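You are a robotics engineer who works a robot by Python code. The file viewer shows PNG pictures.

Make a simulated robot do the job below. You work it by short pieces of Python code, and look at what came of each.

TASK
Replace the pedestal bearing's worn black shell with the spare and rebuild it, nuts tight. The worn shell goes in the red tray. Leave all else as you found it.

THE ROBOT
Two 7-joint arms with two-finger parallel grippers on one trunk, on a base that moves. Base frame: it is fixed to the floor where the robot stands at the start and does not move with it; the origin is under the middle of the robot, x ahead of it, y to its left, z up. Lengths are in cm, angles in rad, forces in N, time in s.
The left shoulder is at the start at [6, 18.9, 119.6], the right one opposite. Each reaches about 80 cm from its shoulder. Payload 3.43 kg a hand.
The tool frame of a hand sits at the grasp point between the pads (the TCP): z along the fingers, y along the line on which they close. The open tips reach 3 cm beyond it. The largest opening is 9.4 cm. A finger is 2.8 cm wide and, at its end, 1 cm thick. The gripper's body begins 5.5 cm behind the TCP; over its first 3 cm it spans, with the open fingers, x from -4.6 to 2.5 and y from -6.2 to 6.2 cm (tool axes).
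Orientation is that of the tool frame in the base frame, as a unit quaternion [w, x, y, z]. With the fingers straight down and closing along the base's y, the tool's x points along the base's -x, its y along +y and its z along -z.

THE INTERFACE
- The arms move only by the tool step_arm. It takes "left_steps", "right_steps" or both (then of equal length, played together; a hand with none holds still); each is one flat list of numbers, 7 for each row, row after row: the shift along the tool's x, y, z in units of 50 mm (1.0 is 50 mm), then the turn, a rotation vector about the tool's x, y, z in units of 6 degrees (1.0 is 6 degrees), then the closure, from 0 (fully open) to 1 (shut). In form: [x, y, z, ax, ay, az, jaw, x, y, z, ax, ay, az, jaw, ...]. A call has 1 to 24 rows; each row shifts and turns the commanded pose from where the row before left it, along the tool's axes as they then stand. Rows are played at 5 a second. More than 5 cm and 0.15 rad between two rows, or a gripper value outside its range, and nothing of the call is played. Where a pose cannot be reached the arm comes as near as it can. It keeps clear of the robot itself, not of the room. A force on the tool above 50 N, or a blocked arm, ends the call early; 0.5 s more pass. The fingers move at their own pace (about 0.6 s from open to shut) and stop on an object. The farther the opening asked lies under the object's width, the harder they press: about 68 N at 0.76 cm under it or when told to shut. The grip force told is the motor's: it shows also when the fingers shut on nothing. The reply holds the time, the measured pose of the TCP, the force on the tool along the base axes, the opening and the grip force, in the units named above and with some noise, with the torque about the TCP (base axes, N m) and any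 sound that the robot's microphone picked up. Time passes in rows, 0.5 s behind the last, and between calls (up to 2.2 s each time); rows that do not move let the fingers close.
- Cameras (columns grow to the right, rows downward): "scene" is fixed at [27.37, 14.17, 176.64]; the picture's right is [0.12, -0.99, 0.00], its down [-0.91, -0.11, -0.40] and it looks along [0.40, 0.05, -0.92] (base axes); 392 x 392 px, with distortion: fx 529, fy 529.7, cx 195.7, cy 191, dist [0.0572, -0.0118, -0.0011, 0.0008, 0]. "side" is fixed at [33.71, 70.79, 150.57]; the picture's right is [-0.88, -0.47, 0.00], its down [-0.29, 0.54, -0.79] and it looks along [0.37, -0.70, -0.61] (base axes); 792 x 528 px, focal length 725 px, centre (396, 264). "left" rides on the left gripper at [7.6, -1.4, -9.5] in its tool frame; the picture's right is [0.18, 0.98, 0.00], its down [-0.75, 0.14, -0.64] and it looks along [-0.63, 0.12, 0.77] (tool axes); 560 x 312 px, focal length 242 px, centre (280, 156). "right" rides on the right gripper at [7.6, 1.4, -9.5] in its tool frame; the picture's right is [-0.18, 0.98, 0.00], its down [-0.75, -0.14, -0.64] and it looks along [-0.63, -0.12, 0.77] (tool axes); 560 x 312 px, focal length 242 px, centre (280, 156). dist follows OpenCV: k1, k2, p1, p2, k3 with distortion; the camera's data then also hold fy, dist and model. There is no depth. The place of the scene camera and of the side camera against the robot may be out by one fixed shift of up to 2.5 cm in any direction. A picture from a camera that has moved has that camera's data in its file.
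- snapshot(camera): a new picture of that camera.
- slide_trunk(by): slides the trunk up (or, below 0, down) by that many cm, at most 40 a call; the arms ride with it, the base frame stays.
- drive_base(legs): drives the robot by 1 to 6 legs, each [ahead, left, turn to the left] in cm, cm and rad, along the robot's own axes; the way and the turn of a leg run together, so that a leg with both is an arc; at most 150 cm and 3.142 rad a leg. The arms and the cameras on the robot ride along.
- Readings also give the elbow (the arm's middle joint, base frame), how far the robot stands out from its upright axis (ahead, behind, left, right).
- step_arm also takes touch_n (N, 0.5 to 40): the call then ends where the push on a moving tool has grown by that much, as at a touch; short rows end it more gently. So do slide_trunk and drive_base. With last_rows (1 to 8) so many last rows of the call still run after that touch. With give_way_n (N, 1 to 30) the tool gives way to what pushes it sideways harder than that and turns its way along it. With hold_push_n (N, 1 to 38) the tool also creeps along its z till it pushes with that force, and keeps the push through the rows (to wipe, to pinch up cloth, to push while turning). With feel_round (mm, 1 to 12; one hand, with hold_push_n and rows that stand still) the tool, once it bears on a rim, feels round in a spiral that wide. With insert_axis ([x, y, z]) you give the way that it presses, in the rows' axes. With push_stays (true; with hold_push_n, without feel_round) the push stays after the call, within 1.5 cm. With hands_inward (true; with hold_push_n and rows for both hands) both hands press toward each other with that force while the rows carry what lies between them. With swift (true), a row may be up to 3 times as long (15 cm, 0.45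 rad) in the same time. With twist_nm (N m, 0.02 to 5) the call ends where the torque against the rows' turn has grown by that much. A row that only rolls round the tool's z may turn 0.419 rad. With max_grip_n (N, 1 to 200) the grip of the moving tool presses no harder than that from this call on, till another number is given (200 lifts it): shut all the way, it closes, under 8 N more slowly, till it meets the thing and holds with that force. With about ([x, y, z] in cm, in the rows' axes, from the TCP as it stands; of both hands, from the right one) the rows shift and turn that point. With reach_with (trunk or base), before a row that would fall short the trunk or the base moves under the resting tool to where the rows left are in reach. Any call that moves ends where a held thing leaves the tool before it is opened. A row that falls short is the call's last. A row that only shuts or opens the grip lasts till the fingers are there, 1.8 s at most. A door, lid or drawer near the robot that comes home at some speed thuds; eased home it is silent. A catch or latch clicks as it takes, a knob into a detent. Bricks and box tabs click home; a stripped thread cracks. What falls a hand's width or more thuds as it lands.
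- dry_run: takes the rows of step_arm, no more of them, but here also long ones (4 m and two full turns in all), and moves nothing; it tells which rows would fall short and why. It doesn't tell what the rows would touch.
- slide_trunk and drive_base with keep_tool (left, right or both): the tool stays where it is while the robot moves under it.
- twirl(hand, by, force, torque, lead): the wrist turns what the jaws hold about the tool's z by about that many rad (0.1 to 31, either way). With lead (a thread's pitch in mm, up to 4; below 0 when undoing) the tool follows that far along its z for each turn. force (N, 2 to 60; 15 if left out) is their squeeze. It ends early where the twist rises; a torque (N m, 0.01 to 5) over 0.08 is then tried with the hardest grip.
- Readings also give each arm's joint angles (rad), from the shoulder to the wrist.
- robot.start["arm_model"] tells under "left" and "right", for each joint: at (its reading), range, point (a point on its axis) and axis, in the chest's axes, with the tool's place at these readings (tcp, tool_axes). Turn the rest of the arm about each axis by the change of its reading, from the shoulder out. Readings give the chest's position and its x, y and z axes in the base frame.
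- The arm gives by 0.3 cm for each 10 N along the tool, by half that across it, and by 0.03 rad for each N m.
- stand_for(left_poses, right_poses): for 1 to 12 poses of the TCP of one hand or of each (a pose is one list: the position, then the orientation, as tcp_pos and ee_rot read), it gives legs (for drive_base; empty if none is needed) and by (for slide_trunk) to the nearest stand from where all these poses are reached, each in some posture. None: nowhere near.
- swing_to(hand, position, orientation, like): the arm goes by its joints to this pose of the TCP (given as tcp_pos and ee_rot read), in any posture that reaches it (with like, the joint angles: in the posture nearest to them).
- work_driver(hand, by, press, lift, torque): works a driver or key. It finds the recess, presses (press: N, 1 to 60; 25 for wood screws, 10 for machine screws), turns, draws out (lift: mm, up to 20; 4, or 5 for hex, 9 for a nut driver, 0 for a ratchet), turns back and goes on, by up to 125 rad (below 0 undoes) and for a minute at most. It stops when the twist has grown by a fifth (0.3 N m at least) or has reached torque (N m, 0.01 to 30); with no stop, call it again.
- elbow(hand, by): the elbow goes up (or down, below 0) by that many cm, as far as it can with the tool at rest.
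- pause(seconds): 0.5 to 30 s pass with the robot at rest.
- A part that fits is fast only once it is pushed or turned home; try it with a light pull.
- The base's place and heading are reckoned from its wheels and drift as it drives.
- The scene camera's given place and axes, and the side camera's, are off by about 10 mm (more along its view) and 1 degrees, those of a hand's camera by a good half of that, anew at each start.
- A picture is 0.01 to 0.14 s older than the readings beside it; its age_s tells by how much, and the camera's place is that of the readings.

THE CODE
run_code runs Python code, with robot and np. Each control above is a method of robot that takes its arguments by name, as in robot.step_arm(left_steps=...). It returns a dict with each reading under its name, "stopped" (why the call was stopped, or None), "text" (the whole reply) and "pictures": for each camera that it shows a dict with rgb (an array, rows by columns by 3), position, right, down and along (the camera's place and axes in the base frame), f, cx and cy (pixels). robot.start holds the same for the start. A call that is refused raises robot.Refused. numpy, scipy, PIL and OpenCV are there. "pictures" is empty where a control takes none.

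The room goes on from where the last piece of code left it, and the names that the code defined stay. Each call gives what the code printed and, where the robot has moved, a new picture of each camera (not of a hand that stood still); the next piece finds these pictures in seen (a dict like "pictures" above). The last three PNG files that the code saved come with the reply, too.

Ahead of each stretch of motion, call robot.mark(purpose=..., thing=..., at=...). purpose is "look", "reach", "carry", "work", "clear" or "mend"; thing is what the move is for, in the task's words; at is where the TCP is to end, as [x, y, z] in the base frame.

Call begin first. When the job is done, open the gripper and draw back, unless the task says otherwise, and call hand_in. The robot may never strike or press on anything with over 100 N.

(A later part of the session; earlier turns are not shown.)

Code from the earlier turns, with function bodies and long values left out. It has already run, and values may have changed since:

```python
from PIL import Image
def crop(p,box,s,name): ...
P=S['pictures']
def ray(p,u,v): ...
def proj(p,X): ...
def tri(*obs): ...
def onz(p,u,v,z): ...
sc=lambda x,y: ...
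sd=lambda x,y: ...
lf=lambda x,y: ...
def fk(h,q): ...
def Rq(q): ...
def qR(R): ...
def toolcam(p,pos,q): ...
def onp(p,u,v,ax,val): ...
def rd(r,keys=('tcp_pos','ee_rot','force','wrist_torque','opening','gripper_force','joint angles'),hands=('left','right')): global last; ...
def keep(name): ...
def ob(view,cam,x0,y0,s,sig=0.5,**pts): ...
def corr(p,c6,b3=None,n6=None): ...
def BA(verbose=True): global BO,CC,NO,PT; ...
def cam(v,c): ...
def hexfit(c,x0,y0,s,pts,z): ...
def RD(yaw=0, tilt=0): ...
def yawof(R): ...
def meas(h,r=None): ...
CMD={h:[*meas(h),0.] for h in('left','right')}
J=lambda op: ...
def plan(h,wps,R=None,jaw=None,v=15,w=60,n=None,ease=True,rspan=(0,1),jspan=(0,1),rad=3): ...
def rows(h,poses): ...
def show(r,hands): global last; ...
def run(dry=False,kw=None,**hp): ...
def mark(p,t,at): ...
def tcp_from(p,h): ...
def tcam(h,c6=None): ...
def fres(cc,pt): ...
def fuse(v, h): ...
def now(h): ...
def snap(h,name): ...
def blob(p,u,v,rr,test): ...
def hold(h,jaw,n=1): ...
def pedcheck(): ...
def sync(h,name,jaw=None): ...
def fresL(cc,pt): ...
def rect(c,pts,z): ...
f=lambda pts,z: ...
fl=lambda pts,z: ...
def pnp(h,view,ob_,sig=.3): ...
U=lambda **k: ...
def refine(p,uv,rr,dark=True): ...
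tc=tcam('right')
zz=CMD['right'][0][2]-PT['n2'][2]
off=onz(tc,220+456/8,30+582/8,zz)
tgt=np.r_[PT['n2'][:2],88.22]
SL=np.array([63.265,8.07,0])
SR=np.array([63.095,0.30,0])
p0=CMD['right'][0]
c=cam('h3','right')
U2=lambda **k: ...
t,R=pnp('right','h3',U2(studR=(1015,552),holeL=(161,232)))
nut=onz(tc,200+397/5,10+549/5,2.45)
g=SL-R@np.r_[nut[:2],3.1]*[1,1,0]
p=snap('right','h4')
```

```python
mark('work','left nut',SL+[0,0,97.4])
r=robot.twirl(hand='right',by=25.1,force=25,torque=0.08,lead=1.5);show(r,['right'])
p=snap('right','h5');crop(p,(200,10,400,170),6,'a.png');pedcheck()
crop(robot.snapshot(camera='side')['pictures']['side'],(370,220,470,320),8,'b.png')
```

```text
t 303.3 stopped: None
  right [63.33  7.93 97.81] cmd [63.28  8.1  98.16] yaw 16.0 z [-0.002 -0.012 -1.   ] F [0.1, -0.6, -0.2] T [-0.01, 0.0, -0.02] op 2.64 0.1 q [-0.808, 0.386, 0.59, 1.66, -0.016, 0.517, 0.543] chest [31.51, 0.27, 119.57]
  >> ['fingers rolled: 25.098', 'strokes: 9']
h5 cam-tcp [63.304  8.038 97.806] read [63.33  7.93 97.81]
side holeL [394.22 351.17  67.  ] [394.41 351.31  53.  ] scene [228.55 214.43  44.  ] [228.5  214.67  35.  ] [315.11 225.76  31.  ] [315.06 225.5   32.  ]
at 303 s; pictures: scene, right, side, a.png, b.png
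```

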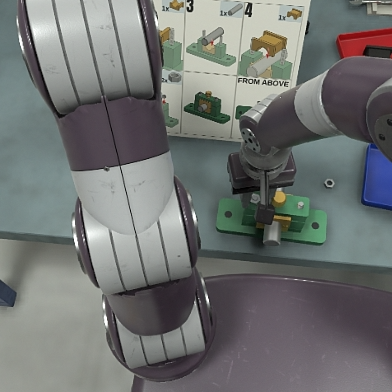

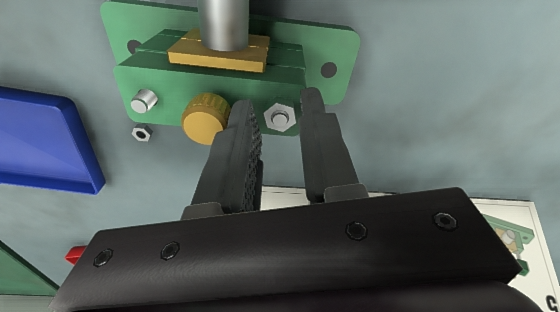

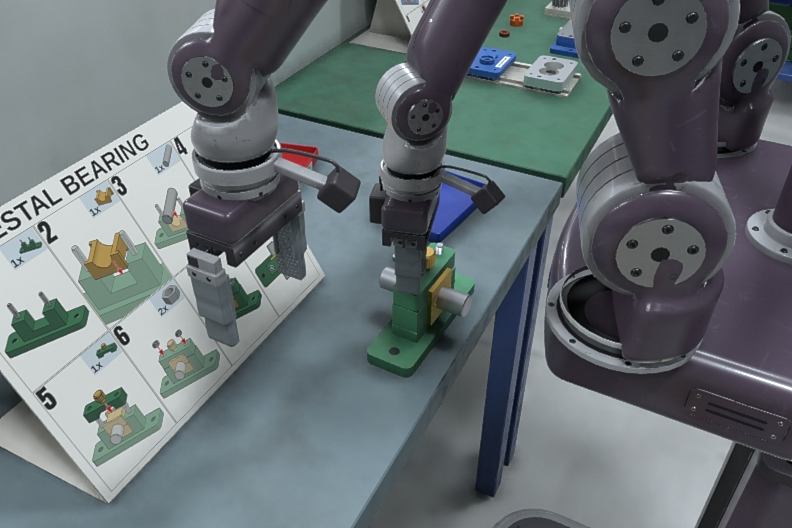

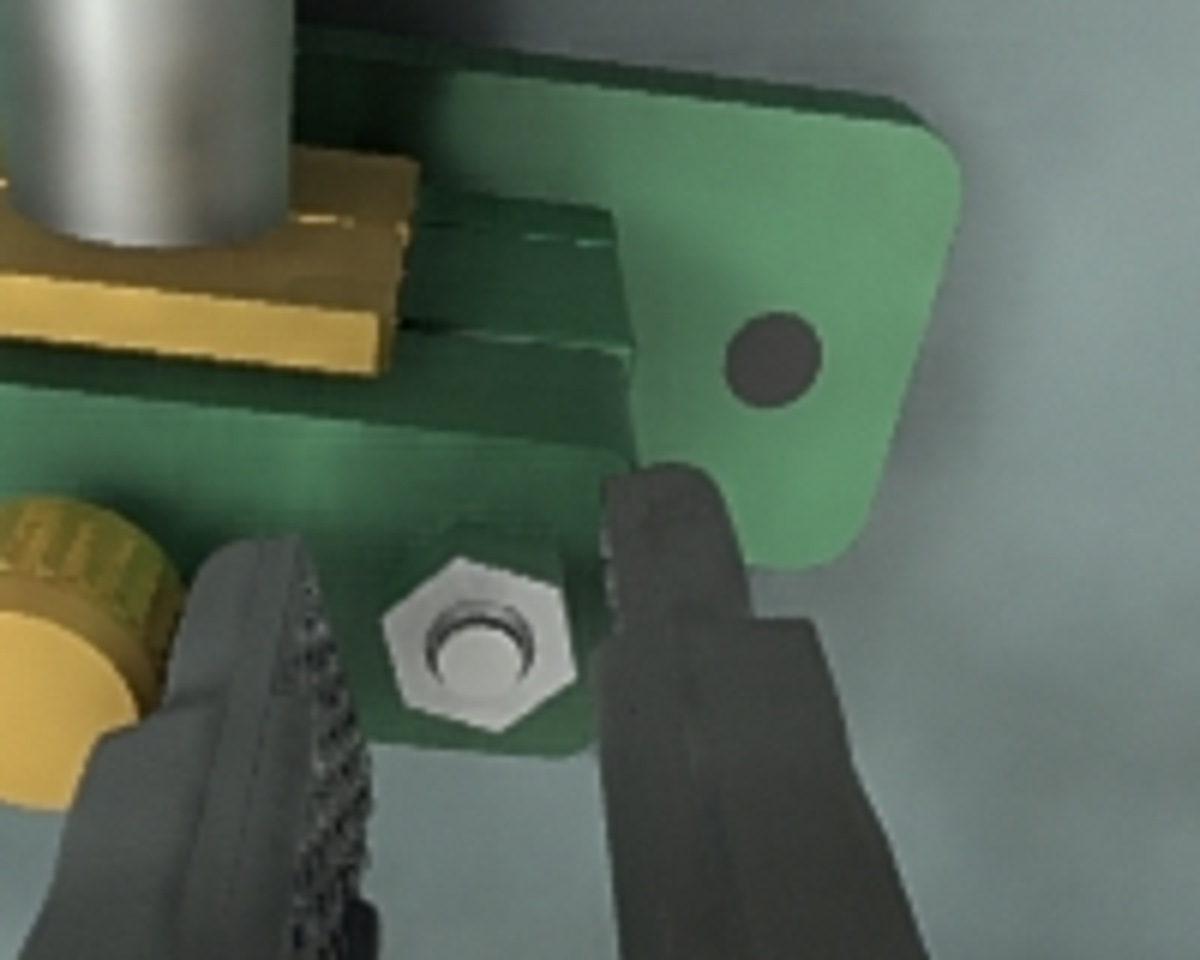

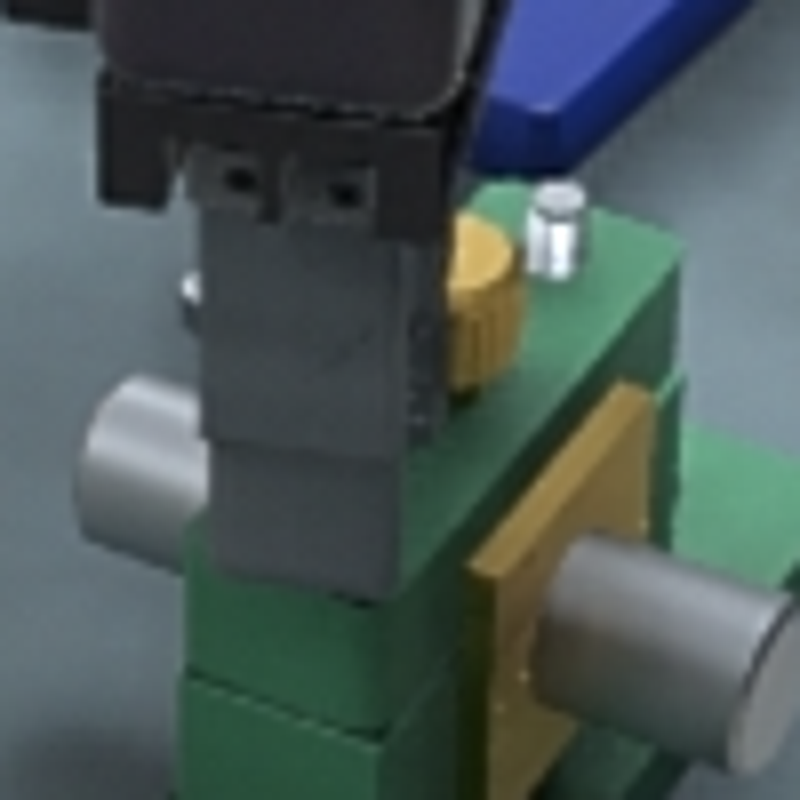

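```python
sync('right','h5',J(2.64))
r=run(right=plan('right',[[SL[0],SL[1],97.6]],RD(16.0),n=1))
r=robot.twirl(hand='right',by=14,force=25,torque=0.4,lead=1.5);show(r,['right'])
p=snap('right','h6');crop(p,(200,10,400,170),6,'a.png');pedcheck()
crop(robot.snapshot(camera='side')['pictures']['side'],(370,220,470,320),8,'b.png')
```

```text
t 304.0 stopped: None
  right [63.14  8.18 97.55] cmd [63.265  8.07  97.6  ] yaw 16.0 z [ 0.005 -0.003 -1.   ] F [-0.5, 0.6, -0.5] T [0.01, 0.0, 0.02] op 2.64 0.1 q [-0.81, 0.38, 0.597, 1.667, -0.014, 0.496, 0.545] chest [31.5, 0.27, 119.56]
  >> ["right joints allow a turn about the tool's z of: [2.443, -3.491]"]
t 328.1 stopped: the twist at the wrist rose to the torque asked for
  right [63.27  7.93 97.5 ] cmd [63.265  8.07  97.6  ] yaw -95.7 z [-0.007 -0.004 -1.   ] F [0.0, 0.7, -0.2] T [-0.02, 0.02, 0.02] op 2.67 0.1 q [-0.801, 0.387, 0.595, 1.658, 0.003, 0.506, 2.47] chest [31.51, 0.27, 119.56]
  >> ['fingers rolled: 8.151', 'strokes: 5', 'stopped: the twist at the wrist rose to the torque asked for']
h6 cam-tcp [63.4    7.971 97.465] read [63.27  7.93 97.5 ]
side holeL [394.18 351.19  65.  ] [394.41 351.31  53.  ] scene [228.41 214.5   46.  ] [228.5  214.67  35.  ] [315.32 225.68  34.  ] [315.06 225.5   32.  ]
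at 328 s; pictures: scene, right, side, a.png, b.png
```

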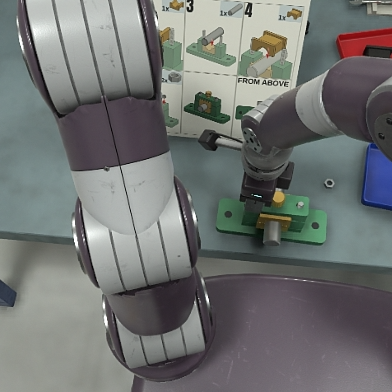

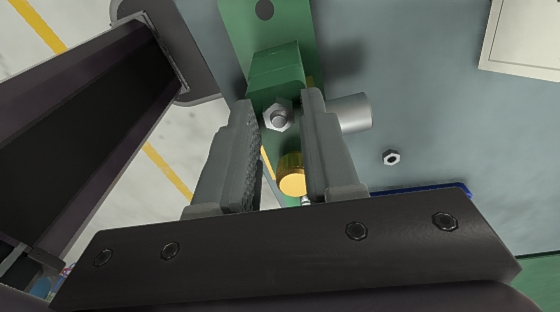

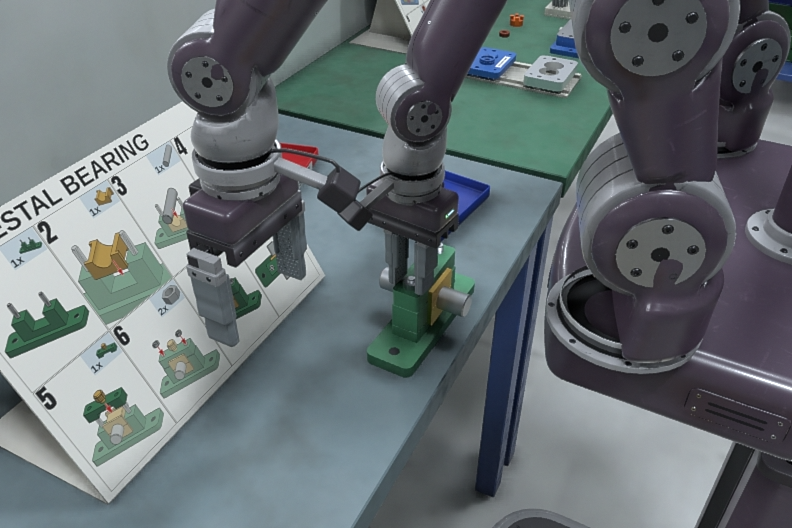

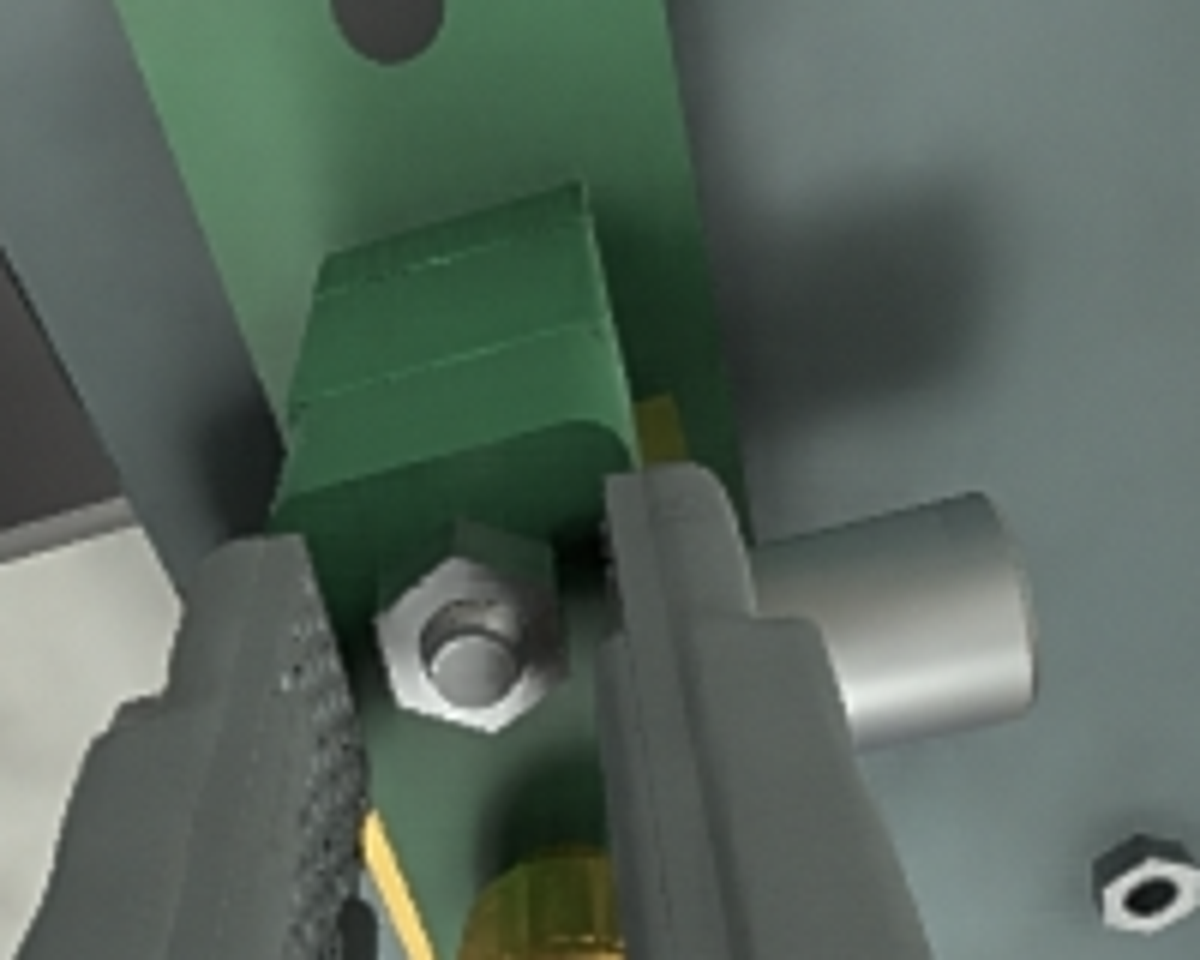

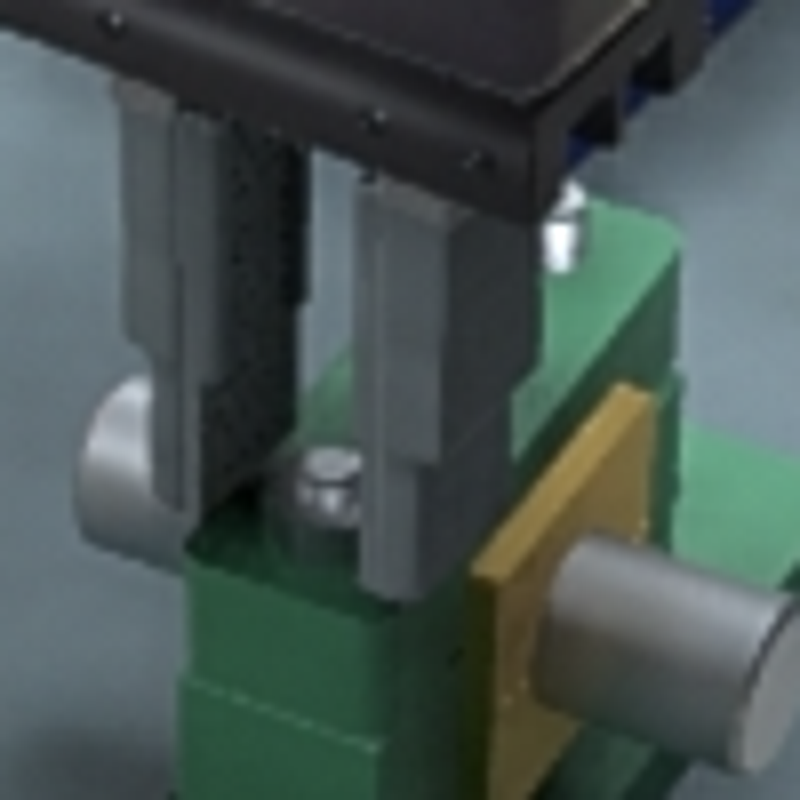

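```python
def avg(camn,n=6):
    return np.mean([robot.snapshot(camera=camn)['pictures'][camn]['rgb'].astype(float) for _ in range(n)],0).astype(np.uint8)
a=avg('side');box=(405,230,480,320)
def sbs(ims,box,s,name):
    cs=[Image.fromarray(i).crop(box) for i in ims];w,h=cs[0].size;o=Image.new('RGB',(w*s*len(cs),h*s))
    for k,c_ in enumerate(cs):o.paste(c_.resize((w*s,h*s),Image.BICUBIC),(k*w*s,0))
    o.save(name)
sbs([P['side']['rgb'],a],box,9,'a.png')
sbs([P['scene']['rgb'],avg('scene')],(260,180,335,255),9,'b.png')
```

```text
at 328 s; pictures: a.png, b.png
```

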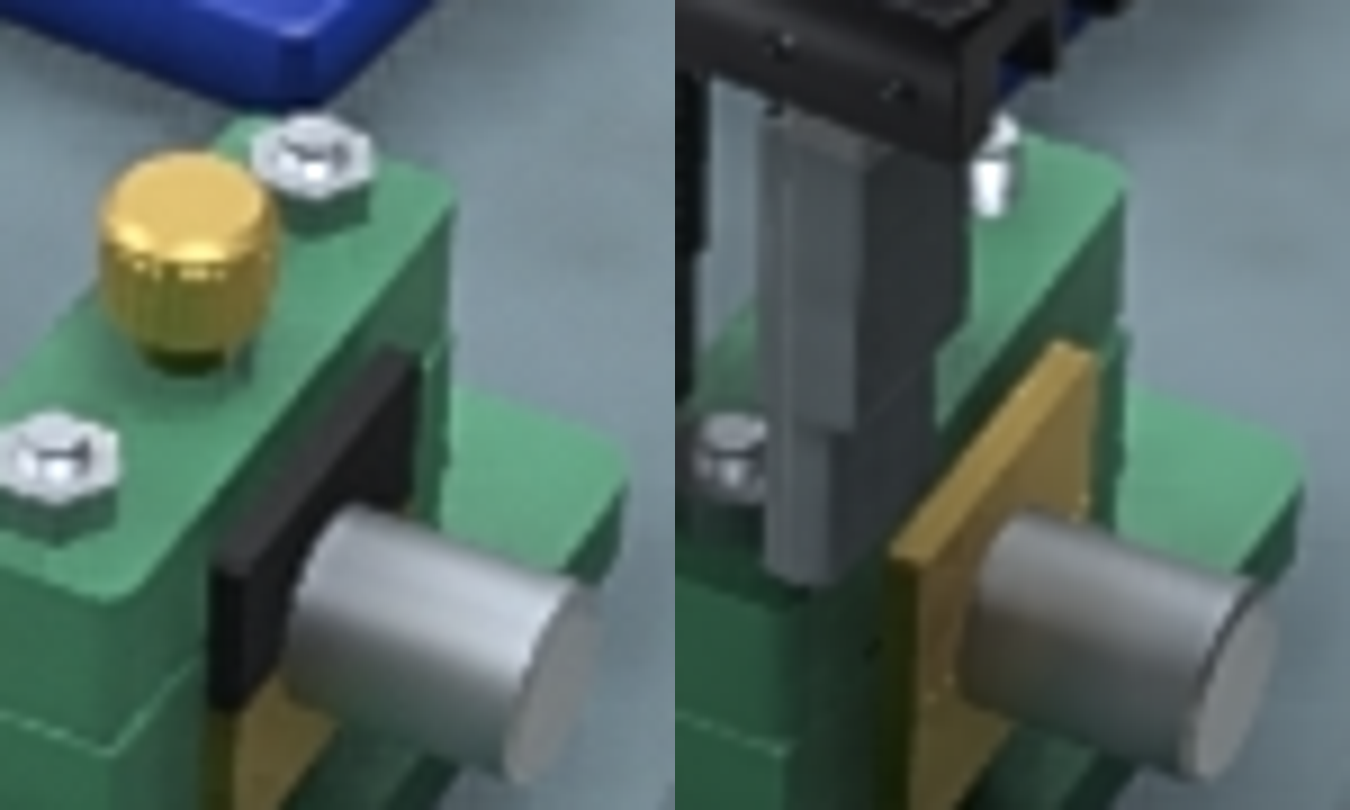

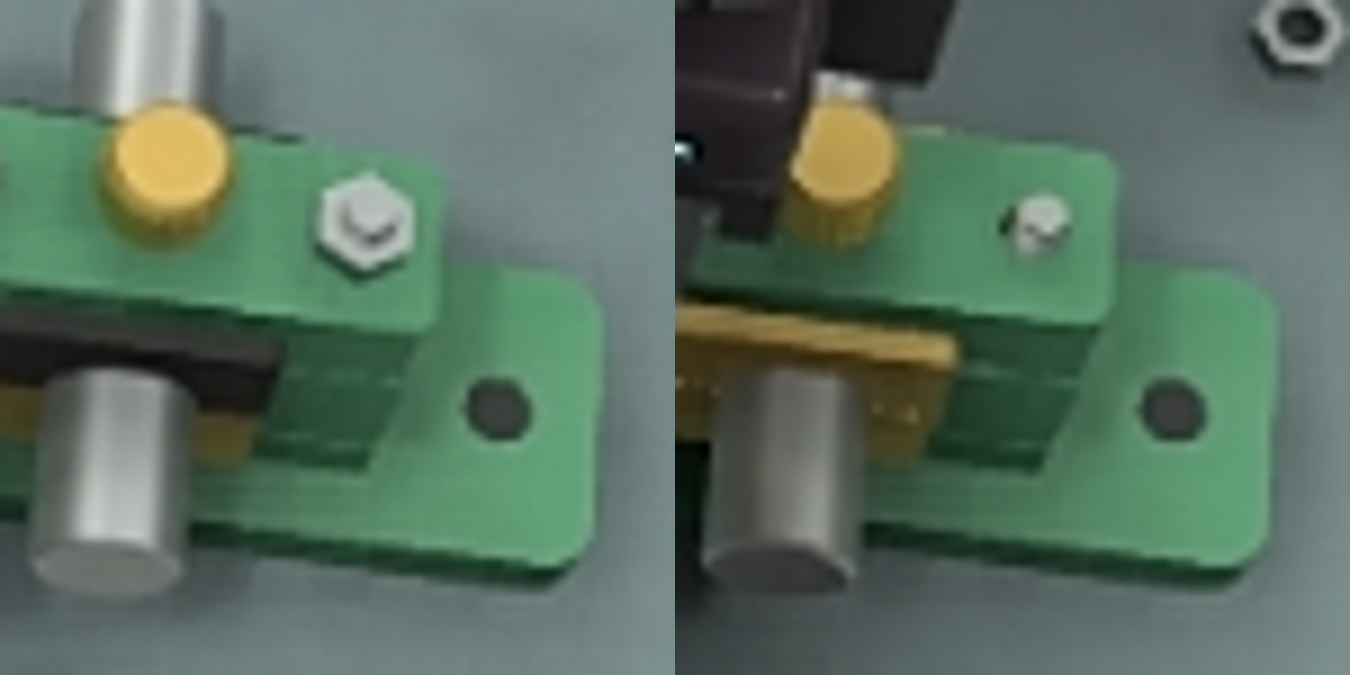

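```python
def withyaw(ps,y0,y1,k0,k1,R_start=None):
    out=[]
    for i,(p_,R_,j) in enumerate(ps):
        s=np.clip((i+1-k0)/(k1-k0),0,1);s=s-0.15*np.sin(2*np.pi*s)/(2*np.pi);out.append((p_,RD(y0+(y1-y0)*s),j))
    return out
sync('right','h6',J(2.67));p0=CMD['right'][0];n1=np.r_[PT['n1'][:2],0]
mark('reach','right nut',n1+[0,0,88.22])
ps=withyaw(plan('right',[p0+[0,0,5],[70,-2.5,102],n1+[0,0,96],n1+[0,0,90.3]],n=22,rad=2),-95.7,30,2,20)
r=run(right=ps)
p=snap('right','i1');crop(p,(220,30,380,170),8,'a.png');c=cam('i1','right');print((proj(c,PT['n1'])-[220,30])*8)
sbs([P['side']['rgb'],avg('side',3)],(385,235,465,335),8,'b.png')
```

```text
t 332.8 stopped: None
  right [72.42 -6.45 90.29] cmd [72.441 -6.478 90.3  ] yaw 30.0 z [ 0.005 -0.003 -1.   ] F [0.6, 0.4, 0.9] T [0.0, 0.01, 0.01] op 2.67 0.0 q [-0.34, 0.552, 0.67, 1.58, -0.009, 0.333, -0.176] chest [31.55, 0.26, 119.46]
  >> ["right joints allow a turn about the tool's z of: [3.142, -2.793]"]
i1 cam-tcp [72.454 -6.36  90.167] read [72.42 -6.45 90.29]
[472.03  578.217]
at 333 s; pictures: scene, right, side, a.png, b.png
```

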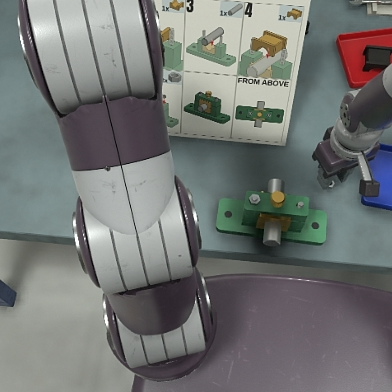

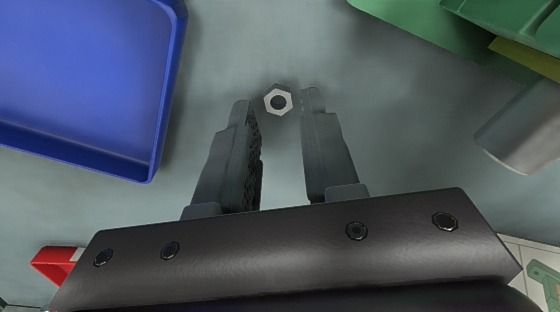

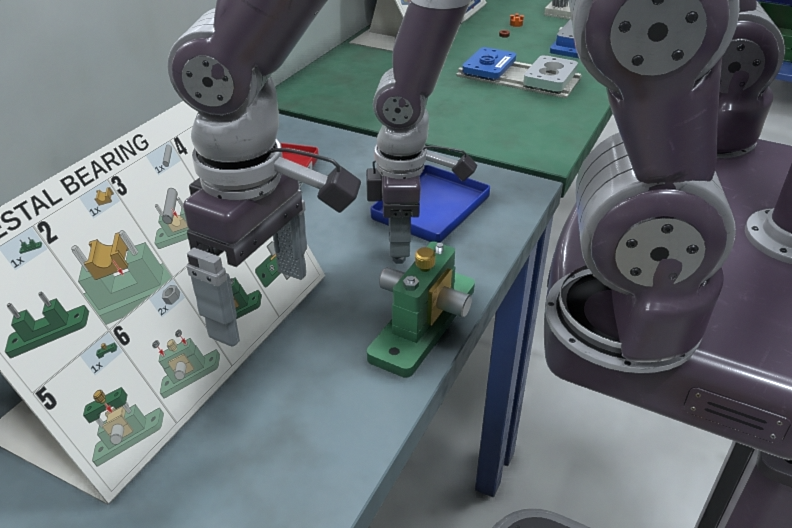

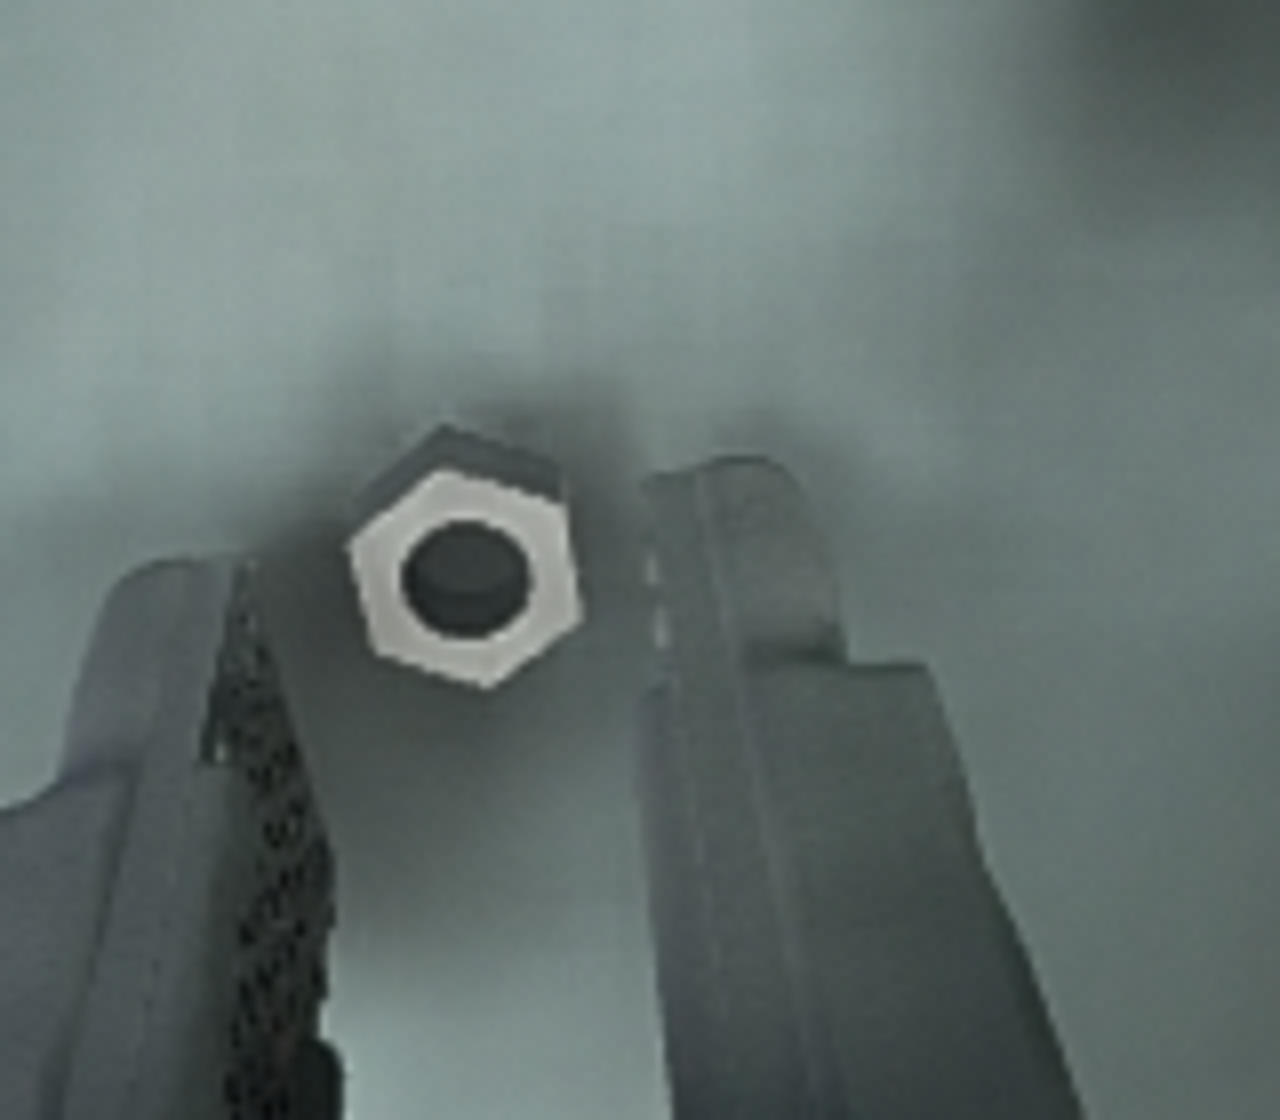

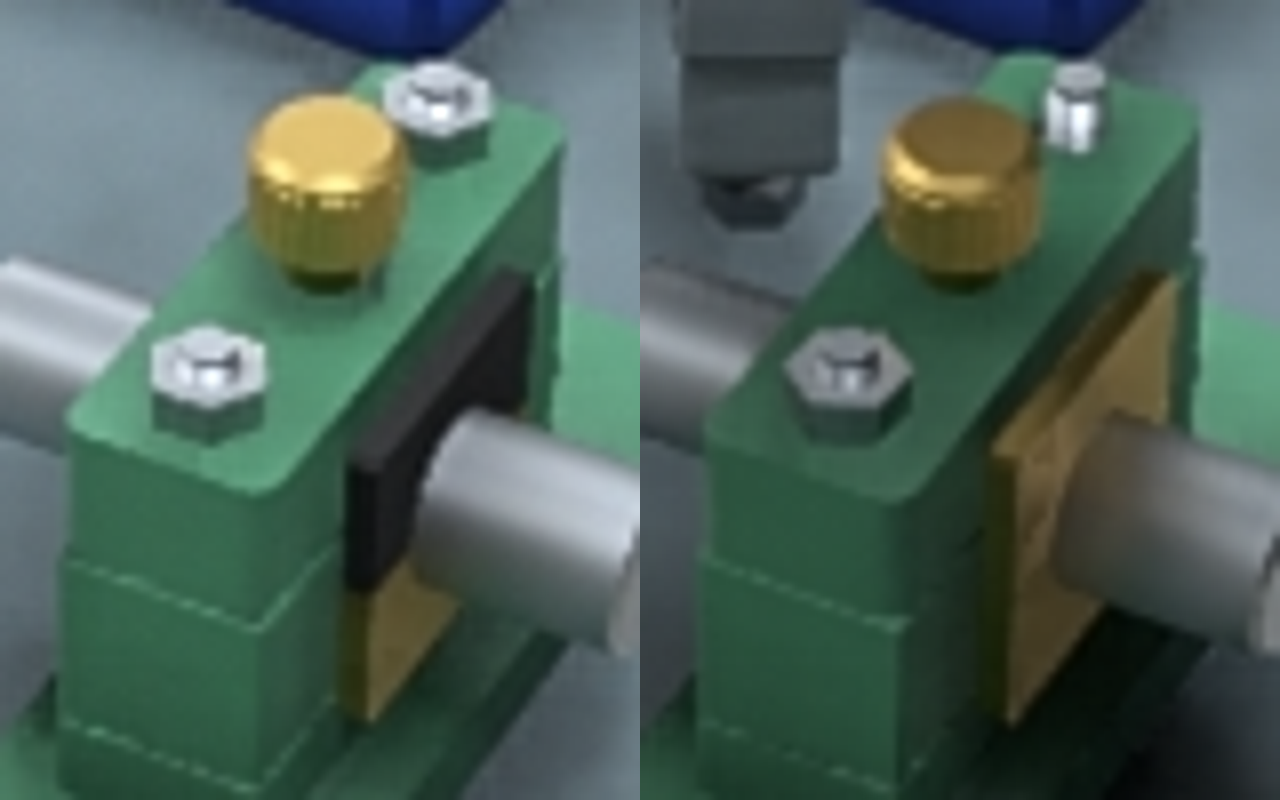

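```python
sync('right','i1',J(2.67))
zz=CMD['right'][0][2]+.03-PT['n1'][2];off=onz(tc,220+466/8,30+580/8,zz);print(off)
CMD['right'][0]=PT['n1']-CMD['right'][1]@off
r=run(right=plan('right',[n1+[0,0,88.22]],RD(30),n=6),kw=dict(touch_n=5))
p=snap('right','i2');crop(p,(220,30,380,170),8,'b.png')
mark('carry','right nut',SR+[0,0,98.1])
r=run(right=hold('right',1.0,1))
p0=CMD['right'][0]
ps=withyaw(plan('right',[p0+[0,0,8],[70,-4.5,101.8],SR+[0,0,102],SR+[0,0,98.85]],n=21,rad=2),30,170,1,20)
r=run(right=ps)
p=snap('right','i3');crop(p,(120,10,380,170),5,'a.png');c=cam('i3','right')
for n in('studR','studL','holeR','knob'):print(n,(proj(c,PT[n])-[120,10])*5)
```

```text
[ 0.02  -0.095  4.499]
t 334.5 stopped: None
  right [72.41 -6.46 88.29] cmd [72.441 -6.478 88.22 ] yaw 30.0 z [ 0.002  0.007 -1.   ] F [0.0, -0.3, 0.0] T [0.0, 0.04, 0.0] op 2.67 0.1 q [-0.332, 0.611, 0.682, 1.543, 0.019, 0.3, -0.211] chest [31.54, 0.26, 119.46]
  >> ["right joints allow a turn about the tool's z of: [3.142, -2.793]"]
i2 cam-tcp [72.465 -6.566 88.153] read [72.41 -6.46 88.29]
t 335.4 stopped: None
  right [72.41 -6.46 88.32] cmd [72.441 -6.478 88.22 ] yaw 30.0 z [ 0.001  0.004 -1.   ] F [0.5, -0.2, -0.2] T [0.0, 0.0, 0.0] op 1.57 67.9 q [-0.332, 0.609, 0.682, 1.543, 0.017, 0.302, -0.209] chest [31.54, 0.26, 119.46]
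  >> ["right joints allow a turn about the tool's z of: [3.142, -2.793]"]
t 340.1 stopped: None
  right [63.23  0.36 98.87] cmd [63.095  0.3   98.85 ] yaw 169.8 z [-0.004  0.002 -1.   ] F [-0.9, 0.3, -0.1] T [0.0, -0.01, 0.03] op 1.57 68.2 q [-0.634, 0.204, 0.663, 1.852, 0.007, 0.422, -2.335] chest [31.57, 0.2, 119.55]
  >> ["right joints allow a turn about the tool's z of: [5.236, -0.524]"]
i3 cam-tcp [63.169  0.257 98.945] read [63.23  0.36 98.87]
studR [801.032 508.483]
studL [264.426 677.224]
holeR [1031.291  166.893]
knob [495.716 662.245]
at 340 s; pictures: scene, right, side, b.png, a.png
```

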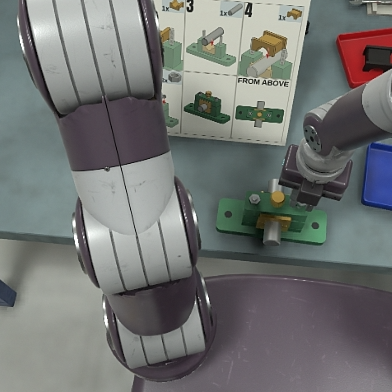

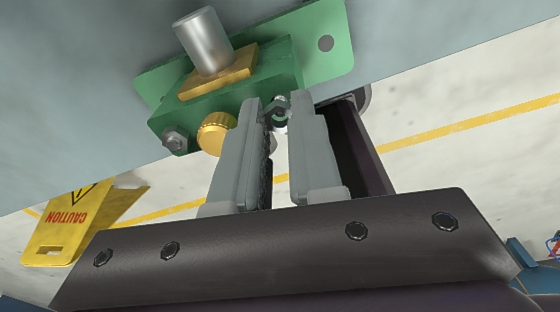

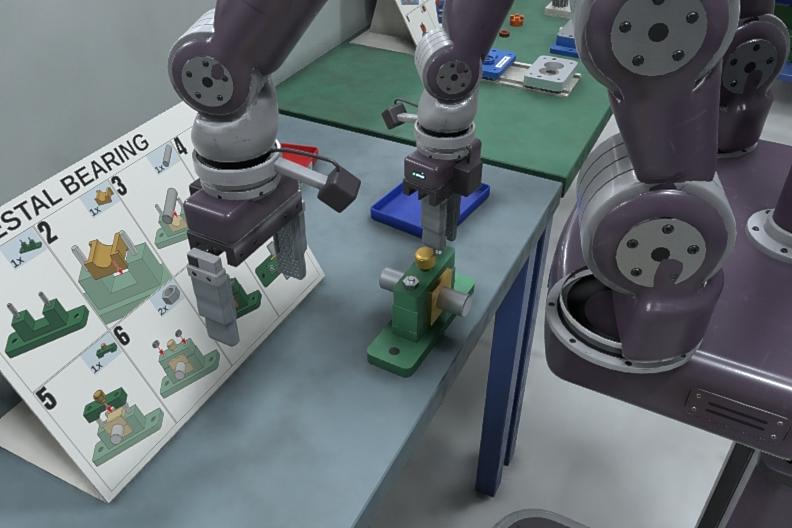

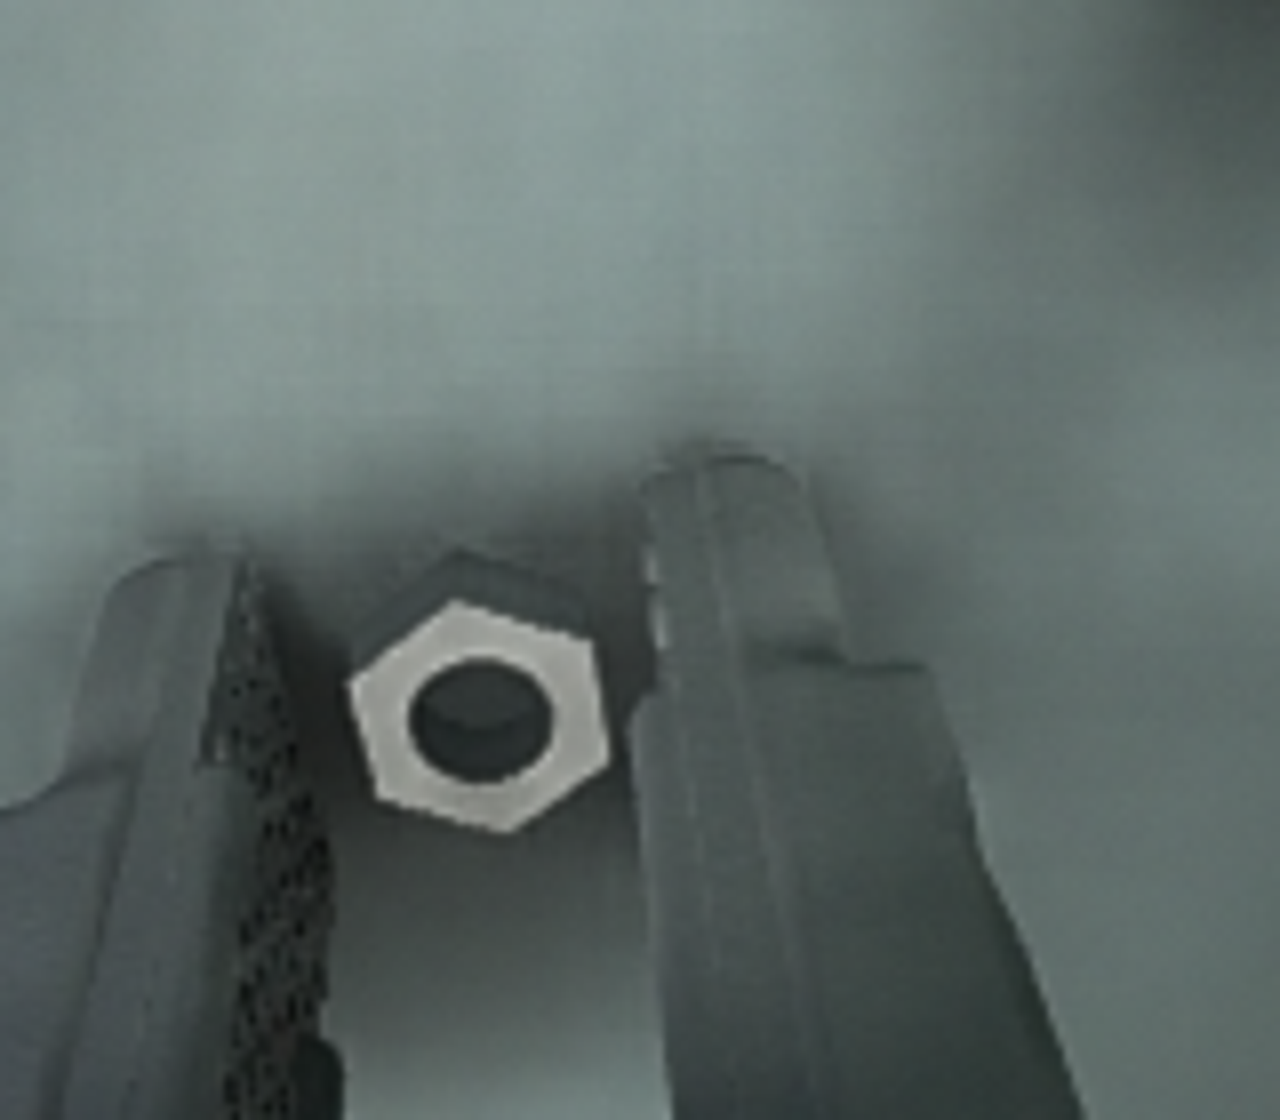

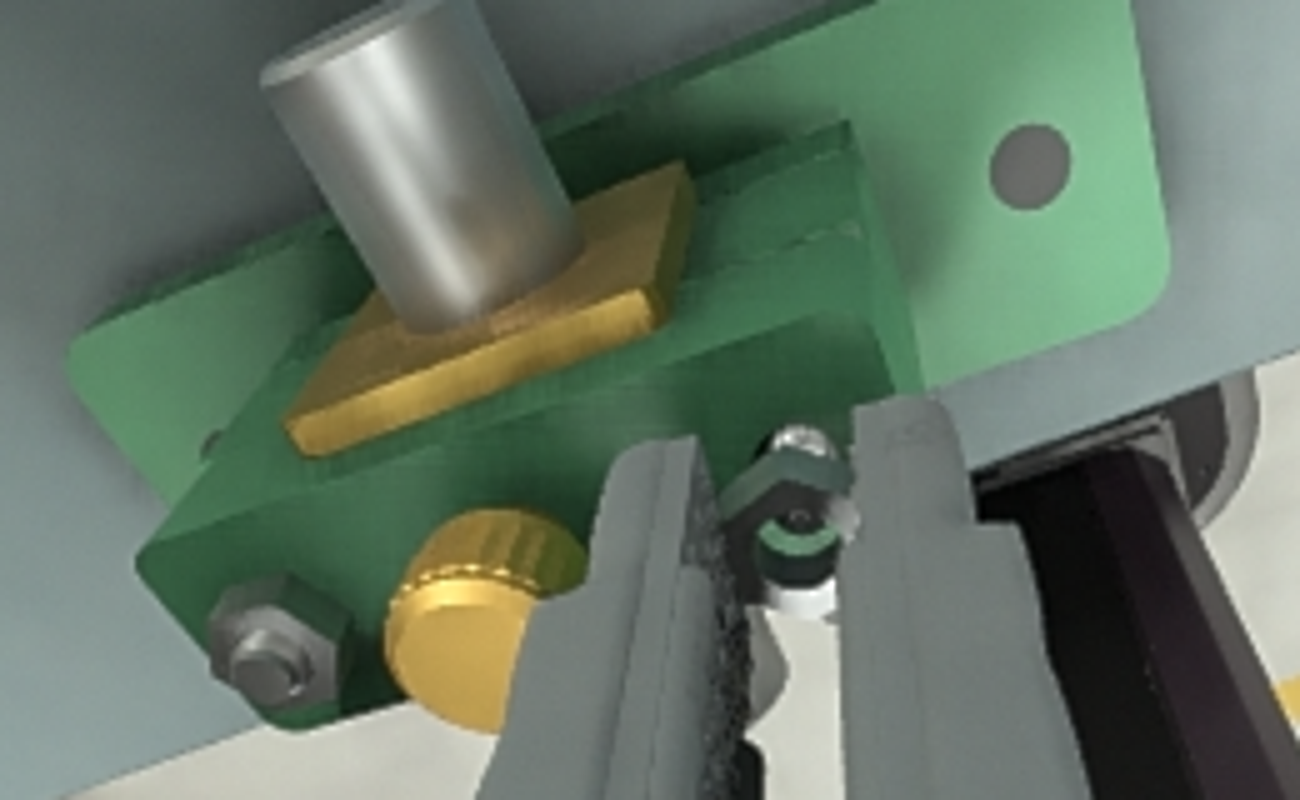

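```python
U3=lambda **k:{n:np.array([120+x/5,10+y/5]) for n,(x,y) in k.items()}
t,R=pnp('right','i3',U3(studL=(262,677),holeR=(1030,167)))
nut=onz(tc,120+797/5,10+548/5,2.45);print('nut in tool',nut,'stud in tool',R.T@(PT['studR']-t))
CMD['right'][0]=t
g=SR-R@np.r_[nut[:2],3.1]*[1,1,0];print(g)
r=run(right=[(g+[0,0,z],RD(170),1.0) for z in(98.8,98.66,98.52,98.38,98.26,98.14,98.02,97.9)],kw=dict(touch_n=4))
p=snap('right','i4');crop(p,(120,10,380,170),5,'a.png')
if r['stopped'] and p['tcp'][2]<98.32:
    mark('work','right nut',SR+[0,0,97.4])
    r=robot.twirl(hand='right',by=25.1,force=25,torque=0.08,lead=1.5);show(r,['right'])
    p=snap('right','i5');crop(p,(200,10,400,170),6,'b.png');pedcheck()
    sbs([P['side']['rgb'],avg('side',3)],(385,235,465,335),8,'c.png')
```

```text
i3 tcp [63.185  0.287 98.901] yaw 169.79 [-0.003  0.002 -1.   ] cost 0.1
nut in tool [ 0.017 -0.018  2.45 ] stud in tool [-0.09  -0.016  3.516]
[63.083  0.28   0.   ]
t 342.2 stopped: stopped in row 8 (right hand): the force on the tool changed by as much as was asked; the commanded pose now lies on the row's line, as far along as the tool got
  right [63.12  0.28 98.19] cmd [63.12  0.28 98.19] yaw 169.7 z [-0.002  0.004 -1.   ] F [0.3, 0.9, -0.6] T [0.02, -0.06, -0.02] op 1.57 68.0 q [-0.634, 0.218, 0.674, 1.848, 0.009, 0.4, -2.335] chest [31.57, 0.22, 119.55]
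  >> ["right joints allow a turn about the tool's z of: [5.236, -0.524]", "stopped in row 8 (right hand): the force on the tool changed by as much as was asked; the commanded pose now lies on the row's line, as far along as the tool got"]
i4 cam-tcp [63.127  0.113 98.137] read [63.12  0.28 98.19]
t 393.2 stopped: the twist at the wrist rose to the torque asked for
  right [62.97  0.34 97.62] cmd [63.12  0.28 98.19] yaw 15.4 z [-0.001  0.006 -1.   ] F [0.3, -0.9, 0.4] T [0.04, 0.02, 0.03] op 2.64 0.0 q [-0.635, 0.26, 0.628, 1.881, 0.017, 0.367, 0.353] chest [31.54, 0.22, 119.56]
  >> ['fingers rolled: 21.276', 'strokes: 9', 'stopped: the twist at the wrist rose to the torque asked for']
i5 cam-tcp [63.122  0.365 97.549] read [62.97  0.34 97.62]
side holeL [394.41 351.16  68.  ] [394.41 351.31  53.  ] scene [228.59 214.5   46.  ] [228.5  214.67  35.  ] [316.24 224.94 121.  ] [315.06 225.5   32.  ]
at 393 s; pictures: scene, right, side, a.png, b.png, c.png
```

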